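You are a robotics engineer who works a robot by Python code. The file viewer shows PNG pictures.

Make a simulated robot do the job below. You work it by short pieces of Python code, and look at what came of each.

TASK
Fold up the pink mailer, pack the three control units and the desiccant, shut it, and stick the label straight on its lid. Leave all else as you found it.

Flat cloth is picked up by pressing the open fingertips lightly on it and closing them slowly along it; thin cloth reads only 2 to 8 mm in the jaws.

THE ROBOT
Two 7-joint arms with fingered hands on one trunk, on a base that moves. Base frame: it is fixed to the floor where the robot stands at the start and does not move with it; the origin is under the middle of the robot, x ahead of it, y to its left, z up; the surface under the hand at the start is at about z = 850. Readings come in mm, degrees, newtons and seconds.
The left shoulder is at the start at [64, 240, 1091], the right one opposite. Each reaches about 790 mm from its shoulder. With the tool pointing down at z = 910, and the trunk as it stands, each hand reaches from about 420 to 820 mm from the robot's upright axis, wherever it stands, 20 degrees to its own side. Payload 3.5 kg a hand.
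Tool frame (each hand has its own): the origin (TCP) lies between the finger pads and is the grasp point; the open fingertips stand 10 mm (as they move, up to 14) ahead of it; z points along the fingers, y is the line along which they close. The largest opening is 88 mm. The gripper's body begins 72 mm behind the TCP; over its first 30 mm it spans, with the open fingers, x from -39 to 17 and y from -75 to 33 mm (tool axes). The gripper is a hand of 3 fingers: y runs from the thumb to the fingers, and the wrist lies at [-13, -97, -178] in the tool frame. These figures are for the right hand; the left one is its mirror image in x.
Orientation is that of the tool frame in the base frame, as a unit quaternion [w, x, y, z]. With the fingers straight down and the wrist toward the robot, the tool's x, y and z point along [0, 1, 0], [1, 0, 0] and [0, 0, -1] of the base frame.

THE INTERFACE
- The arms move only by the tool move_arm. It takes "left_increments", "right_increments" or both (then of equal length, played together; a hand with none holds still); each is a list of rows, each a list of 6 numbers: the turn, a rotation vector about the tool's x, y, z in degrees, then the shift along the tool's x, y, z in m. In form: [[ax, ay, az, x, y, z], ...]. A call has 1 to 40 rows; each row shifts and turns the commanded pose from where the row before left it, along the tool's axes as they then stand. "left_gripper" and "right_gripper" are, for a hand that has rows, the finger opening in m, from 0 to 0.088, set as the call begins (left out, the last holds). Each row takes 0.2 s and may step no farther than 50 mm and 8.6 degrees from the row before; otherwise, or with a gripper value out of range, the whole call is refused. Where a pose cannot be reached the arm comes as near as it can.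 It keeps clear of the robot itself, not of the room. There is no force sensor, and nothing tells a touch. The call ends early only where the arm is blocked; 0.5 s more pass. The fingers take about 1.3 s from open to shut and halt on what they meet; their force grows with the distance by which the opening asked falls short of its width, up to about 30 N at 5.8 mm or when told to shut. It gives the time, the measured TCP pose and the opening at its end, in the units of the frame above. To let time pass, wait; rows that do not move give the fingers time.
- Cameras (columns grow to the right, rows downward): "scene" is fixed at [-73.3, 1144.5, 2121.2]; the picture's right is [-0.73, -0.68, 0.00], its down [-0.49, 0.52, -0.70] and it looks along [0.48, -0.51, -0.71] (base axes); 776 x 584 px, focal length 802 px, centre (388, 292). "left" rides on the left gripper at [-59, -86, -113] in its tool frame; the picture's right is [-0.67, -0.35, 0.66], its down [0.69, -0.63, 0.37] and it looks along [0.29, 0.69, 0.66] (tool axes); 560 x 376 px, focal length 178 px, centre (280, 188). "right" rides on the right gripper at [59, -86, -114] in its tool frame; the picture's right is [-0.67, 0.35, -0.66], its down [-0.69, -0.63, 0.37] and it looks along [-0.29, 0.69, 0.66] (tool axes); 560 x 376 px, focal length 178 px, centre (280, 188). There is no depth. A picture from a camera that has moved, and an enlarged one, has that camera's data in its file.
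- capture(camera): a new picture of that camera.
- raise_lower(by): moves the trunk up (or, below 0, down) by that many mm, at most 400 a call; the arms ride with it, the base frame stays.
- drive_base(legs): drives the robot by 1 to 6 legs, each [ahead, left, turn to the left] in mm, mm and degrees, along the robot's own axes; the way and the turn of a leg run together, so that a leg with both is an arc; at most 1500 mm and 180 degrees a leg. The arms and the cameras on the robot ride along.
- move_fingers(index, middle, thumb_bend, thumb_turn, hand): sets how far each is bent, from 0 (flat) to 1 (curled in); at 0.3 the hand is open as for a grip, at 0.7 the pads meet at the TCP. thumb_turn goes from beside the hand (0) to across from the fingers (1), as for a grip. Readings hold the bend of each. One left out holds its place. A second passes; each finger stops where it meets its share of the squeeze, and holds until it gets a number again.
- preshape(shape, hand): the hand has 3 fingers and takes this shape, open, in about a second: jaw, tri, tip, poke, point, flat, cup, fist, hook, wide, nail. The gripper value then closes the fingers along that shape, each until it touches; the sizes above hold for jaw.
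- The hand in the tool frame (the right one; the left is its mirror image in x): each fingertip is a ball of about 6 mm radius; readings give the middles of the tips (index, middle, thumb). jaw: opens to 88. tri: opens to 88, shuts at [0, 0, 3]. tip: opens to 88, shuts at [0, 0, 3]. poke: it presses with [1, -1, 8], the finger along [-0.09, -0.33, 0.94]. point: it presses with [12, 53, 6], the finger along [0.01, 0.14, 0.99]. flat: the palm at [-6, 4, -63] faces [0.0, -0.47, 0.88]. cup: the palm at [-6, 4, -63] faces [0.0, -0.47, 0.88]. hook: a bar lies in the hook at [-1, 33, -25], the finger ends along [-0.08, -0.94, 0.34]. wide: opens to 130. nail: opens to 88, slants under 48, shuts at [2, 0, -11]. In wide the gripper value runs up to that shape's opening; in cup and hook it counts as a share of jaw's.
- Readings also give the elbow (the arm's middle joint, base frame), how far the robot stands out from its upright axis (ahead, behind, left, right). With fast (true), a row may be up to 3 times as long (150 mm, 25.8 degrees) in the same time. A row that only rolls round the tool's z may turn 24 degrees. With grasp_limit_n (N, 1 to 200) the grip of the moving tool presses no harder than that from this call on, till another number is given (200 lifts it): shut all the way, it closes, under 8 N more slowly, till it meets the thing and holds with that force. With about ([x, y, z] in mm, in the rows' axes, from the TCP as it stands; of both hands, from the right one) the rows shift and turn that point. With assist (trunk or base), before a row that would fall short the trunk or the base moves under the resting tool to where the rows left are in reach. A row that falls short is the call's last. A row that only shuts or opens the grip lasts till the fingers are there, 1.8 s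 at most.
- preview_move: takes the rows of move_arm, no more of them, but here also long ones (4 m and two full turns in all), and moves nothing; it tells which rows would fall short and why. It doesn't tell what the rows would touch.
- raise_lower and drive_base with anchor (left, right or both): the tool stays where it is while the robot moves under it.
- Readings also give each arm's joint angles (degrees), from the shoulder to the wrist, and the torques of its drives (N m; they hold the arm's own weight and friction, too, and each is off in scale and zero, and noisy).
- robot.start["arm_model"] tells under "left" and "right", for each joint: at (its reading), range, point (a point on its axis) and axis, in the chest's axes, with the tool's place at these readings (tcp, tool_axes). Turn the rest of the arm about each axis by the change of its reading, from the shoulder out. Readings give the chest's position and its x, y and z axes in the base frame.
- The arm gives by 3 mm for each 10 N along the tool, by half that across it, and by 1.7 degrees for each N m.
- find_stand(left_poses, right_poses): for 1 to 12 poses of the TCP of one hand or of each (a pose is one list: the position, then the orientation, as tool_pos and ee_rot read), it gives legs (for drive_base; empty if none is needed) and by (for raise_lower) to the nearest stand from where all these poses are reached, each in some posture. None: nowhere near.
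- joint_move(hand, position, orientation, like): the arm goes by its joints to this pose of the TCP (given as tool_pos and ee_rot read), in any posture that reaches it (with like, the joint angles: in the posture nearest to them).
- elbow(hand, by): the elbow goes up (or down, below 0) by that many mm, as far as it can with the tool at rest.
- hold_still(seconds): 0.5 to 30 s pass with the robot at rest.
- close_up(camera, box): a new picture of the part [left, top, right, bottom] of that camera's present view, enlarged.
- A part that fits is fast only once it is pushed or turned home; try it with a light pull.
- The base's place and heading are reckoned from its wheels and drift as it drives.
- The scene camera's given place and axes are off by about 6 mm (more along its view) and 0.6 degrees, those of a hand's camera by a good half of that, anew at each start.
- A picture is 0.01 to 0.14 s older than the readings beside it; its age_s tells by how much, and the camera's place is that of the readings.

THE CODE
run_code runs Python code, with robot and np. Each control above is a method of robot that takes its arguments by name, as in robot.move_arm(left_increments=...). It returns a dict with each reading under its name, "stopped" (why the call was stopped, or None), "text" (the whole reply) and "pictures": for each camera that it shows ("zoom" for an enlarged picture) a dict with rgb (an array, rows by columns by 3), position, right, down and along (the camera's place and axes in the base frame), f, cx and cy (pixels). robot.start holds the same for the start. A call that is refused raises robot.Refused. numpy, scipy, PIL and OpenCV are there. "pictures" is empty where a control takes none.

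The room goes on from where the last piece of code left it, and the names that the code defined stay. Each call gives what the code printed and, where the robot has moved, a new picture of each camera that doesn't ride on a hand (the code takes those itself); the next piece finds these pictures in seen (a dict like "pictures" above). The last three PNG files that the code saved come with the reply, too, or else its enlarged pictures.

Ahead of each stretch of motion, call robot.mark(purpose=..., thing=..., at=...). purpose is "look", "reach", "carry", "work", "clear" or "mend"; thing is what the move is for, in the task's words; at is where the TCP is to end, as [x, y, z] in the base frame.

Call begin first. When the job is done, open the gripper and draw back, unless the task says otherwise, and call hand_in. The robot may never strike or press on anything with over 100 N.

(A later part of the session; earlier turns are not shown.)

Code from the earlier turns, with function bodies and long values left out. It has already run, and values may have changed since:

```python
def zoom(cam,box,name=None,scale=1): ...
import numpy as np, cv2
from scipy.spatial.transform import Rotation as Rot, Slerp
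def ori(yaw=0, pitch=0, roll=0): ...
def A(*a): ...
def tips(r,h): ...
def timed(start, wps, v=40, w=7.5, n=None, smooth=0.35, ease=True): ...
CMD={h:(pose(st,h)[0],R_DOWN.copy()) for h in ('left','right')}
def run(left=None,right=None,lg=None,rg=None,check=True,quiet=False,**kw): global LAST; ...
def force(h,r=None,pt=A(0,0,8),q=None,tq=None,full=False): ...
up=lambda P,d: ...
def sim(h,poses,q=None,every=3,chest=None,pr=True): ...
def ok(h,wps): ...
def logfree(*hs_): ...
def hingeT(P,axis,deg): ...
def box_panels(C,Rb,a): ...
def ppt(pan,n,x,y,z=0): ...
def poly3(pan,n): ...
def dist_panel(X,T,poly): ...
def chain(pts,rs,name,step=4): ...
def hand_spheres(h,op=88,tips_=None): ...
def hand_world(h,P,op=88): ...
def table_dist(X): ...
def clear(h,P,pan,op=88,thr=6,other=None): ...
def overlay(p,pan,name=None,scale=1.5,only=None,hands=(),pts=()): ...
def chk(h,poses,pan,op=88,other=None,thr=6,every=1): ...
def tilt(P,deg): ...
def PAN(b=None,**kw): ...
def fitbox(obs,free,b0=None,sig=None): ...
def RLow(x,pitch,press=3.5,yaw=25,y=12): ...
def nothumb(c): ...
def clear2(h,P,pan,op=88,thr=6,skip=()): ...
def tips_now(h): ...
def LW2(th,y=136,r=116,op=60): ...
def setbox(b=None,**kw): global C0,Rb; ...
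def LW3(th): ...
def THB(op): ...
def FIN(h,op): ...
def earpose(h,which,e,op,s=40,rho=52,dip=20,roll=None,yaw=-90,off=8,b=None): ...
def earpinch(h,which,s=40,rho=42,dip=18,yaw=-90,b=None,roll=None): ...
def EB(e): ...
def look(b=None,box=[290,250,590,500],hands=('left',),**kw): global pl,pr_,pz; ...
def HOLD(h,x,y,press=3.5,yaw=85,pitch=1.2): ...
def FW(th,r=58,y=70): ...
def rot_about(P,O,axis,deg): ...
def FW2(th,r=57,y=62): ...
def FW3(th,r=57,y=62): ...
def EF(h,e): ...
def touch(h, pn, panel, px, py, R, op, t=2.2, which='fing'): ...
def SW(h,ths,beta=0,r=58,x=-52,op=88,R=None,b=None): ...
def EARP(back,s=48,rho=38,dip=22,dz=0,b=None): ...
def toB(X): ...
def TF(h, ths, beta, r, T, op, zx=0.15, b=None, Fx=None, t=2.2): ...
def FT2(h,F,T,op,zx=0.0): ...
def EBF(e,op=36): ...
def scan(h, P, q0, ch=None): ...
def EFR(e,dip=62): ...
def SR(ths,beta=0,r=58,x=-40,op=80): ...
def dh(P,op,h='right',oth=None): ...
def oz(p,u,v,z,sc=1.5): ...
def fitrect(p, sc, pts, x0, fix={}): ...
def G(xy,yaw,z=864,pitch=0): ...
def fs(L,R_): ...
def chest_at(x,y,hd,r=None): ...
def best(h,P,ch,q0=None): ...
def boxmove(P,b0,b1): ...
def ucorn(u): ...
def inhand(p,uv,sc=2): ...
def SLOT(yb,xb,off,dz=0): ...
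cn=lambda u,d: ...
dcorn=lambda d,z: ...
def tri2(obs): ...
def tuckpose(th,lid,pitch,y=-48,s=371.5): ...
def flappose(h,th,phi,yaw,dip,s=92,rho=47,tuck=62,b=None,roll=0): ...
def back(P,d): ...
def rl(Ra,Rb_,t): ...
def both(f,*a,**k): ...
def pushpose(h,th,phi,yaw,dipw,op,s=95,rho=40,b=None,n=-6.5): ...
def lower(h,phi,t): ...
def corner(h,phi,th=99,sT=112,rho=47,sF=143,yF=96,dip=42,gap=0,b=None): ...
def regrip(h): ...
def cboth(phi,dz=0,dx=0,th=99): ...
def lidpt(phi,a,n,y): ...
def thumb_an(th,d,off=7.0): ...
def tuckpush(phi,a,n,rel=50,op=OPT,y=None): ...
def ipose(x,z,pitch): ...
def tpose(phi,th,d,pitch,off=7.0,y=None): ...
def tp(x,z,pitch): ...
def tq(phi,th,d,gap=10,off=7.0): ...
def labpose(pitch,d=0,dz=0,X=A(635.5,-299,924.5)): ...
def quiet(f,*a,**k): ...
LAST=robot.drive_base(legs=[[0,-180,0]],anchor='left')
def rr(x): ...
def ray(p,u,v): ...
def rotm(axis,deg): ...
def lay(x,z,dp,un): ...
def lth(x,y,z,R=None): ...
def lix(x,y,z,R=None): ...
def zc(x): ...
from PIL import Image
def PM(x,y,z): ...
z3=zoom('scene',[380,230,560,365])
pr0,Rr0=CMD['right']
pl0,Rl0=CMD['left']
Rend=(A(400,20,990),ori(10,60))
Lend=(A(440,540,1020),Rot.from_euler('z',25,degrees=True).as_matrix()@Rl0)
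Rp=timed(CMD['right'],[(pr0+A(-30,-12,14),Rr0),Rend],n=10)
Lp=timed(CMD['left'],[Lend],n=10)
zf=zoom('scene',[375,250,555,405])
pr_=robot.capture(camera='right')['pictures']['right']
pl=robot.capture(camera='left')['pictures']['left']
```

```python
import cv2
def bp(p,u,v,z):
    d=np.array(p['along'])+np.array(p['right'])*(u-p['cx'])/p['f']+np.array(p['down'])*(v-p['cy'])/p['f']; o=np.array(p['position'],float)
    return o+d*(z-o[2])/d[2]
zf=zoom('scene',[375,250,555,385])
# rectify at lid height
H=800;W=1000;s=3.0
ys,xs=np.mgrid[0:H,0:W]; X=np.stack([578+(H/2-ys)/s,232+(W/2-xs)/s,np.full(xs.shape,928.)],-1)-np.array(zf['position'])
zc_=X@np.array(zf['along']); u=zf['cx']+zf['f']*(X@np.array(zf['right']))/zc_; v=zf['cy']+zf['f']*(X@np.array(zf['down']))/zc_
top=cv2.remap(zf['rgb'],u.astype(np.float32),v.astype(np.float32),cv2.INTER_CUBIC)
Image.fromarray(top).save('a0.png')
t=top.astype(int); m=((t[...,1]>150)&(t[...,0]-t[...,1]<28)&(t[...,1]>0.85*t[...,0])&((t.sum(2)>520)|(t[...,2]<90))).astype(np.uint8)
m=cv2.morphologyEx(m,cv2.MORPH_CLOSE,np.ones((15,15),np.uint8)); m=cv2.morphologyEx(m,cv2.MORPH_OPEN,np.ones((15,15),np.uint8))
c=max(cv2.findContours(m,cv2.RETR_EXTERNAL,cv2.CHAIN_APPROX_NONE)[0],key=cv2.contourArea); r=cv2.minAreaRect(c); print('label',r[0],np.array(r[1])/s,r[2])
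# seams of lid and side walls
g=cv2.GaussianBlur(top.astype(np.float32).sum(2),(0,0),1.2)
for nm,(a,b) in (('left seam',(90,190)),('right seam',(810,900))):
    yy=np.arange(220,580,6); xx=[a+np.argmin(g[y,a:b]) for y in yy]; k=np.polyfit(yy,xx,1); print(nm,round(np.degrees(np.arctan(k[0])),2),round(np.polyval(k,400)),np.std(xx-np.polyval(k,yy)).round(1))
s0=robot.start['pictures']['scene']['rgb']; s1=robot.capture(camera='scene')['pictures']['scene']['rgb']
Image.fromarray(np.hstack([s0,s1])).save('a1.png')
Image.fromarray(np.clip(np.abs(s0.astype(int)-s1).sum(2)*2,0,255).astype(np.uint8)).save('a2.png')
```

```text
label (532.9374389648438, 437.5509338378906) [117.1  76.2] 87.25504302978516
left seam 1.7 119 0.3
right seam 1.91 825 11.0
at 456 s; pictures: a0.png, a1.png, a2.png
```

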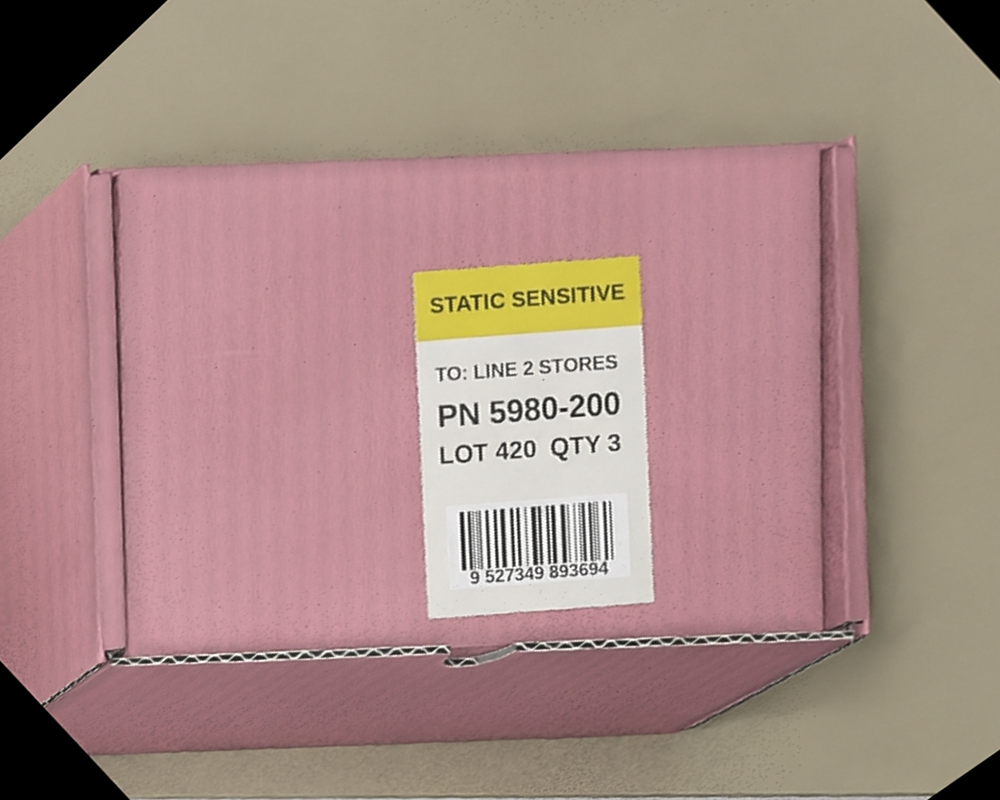

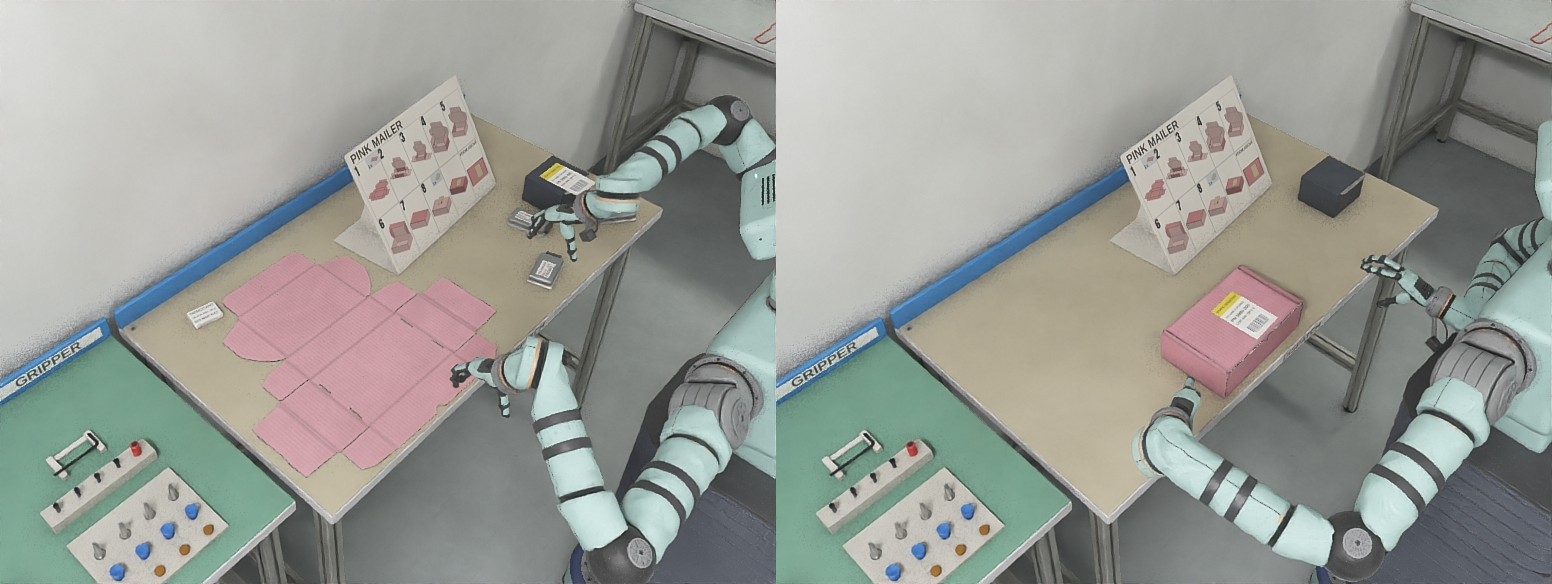

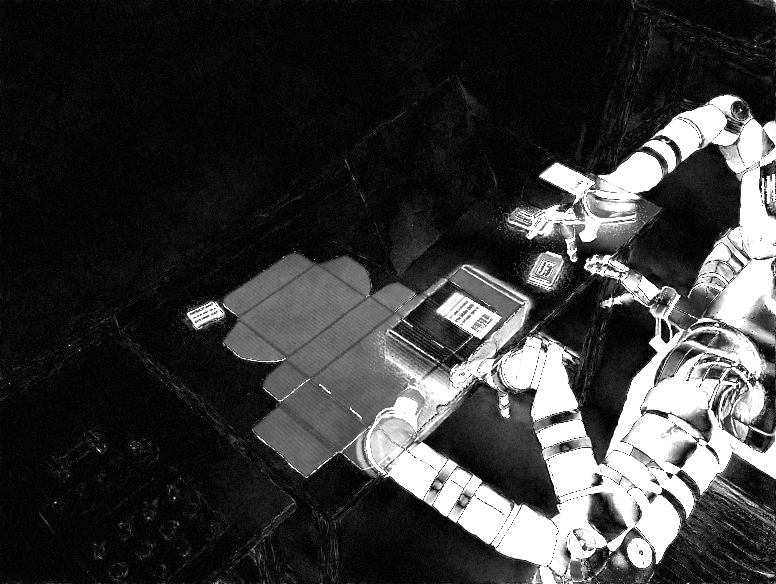

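Request:
hand_in()

```text
Handed in.
```

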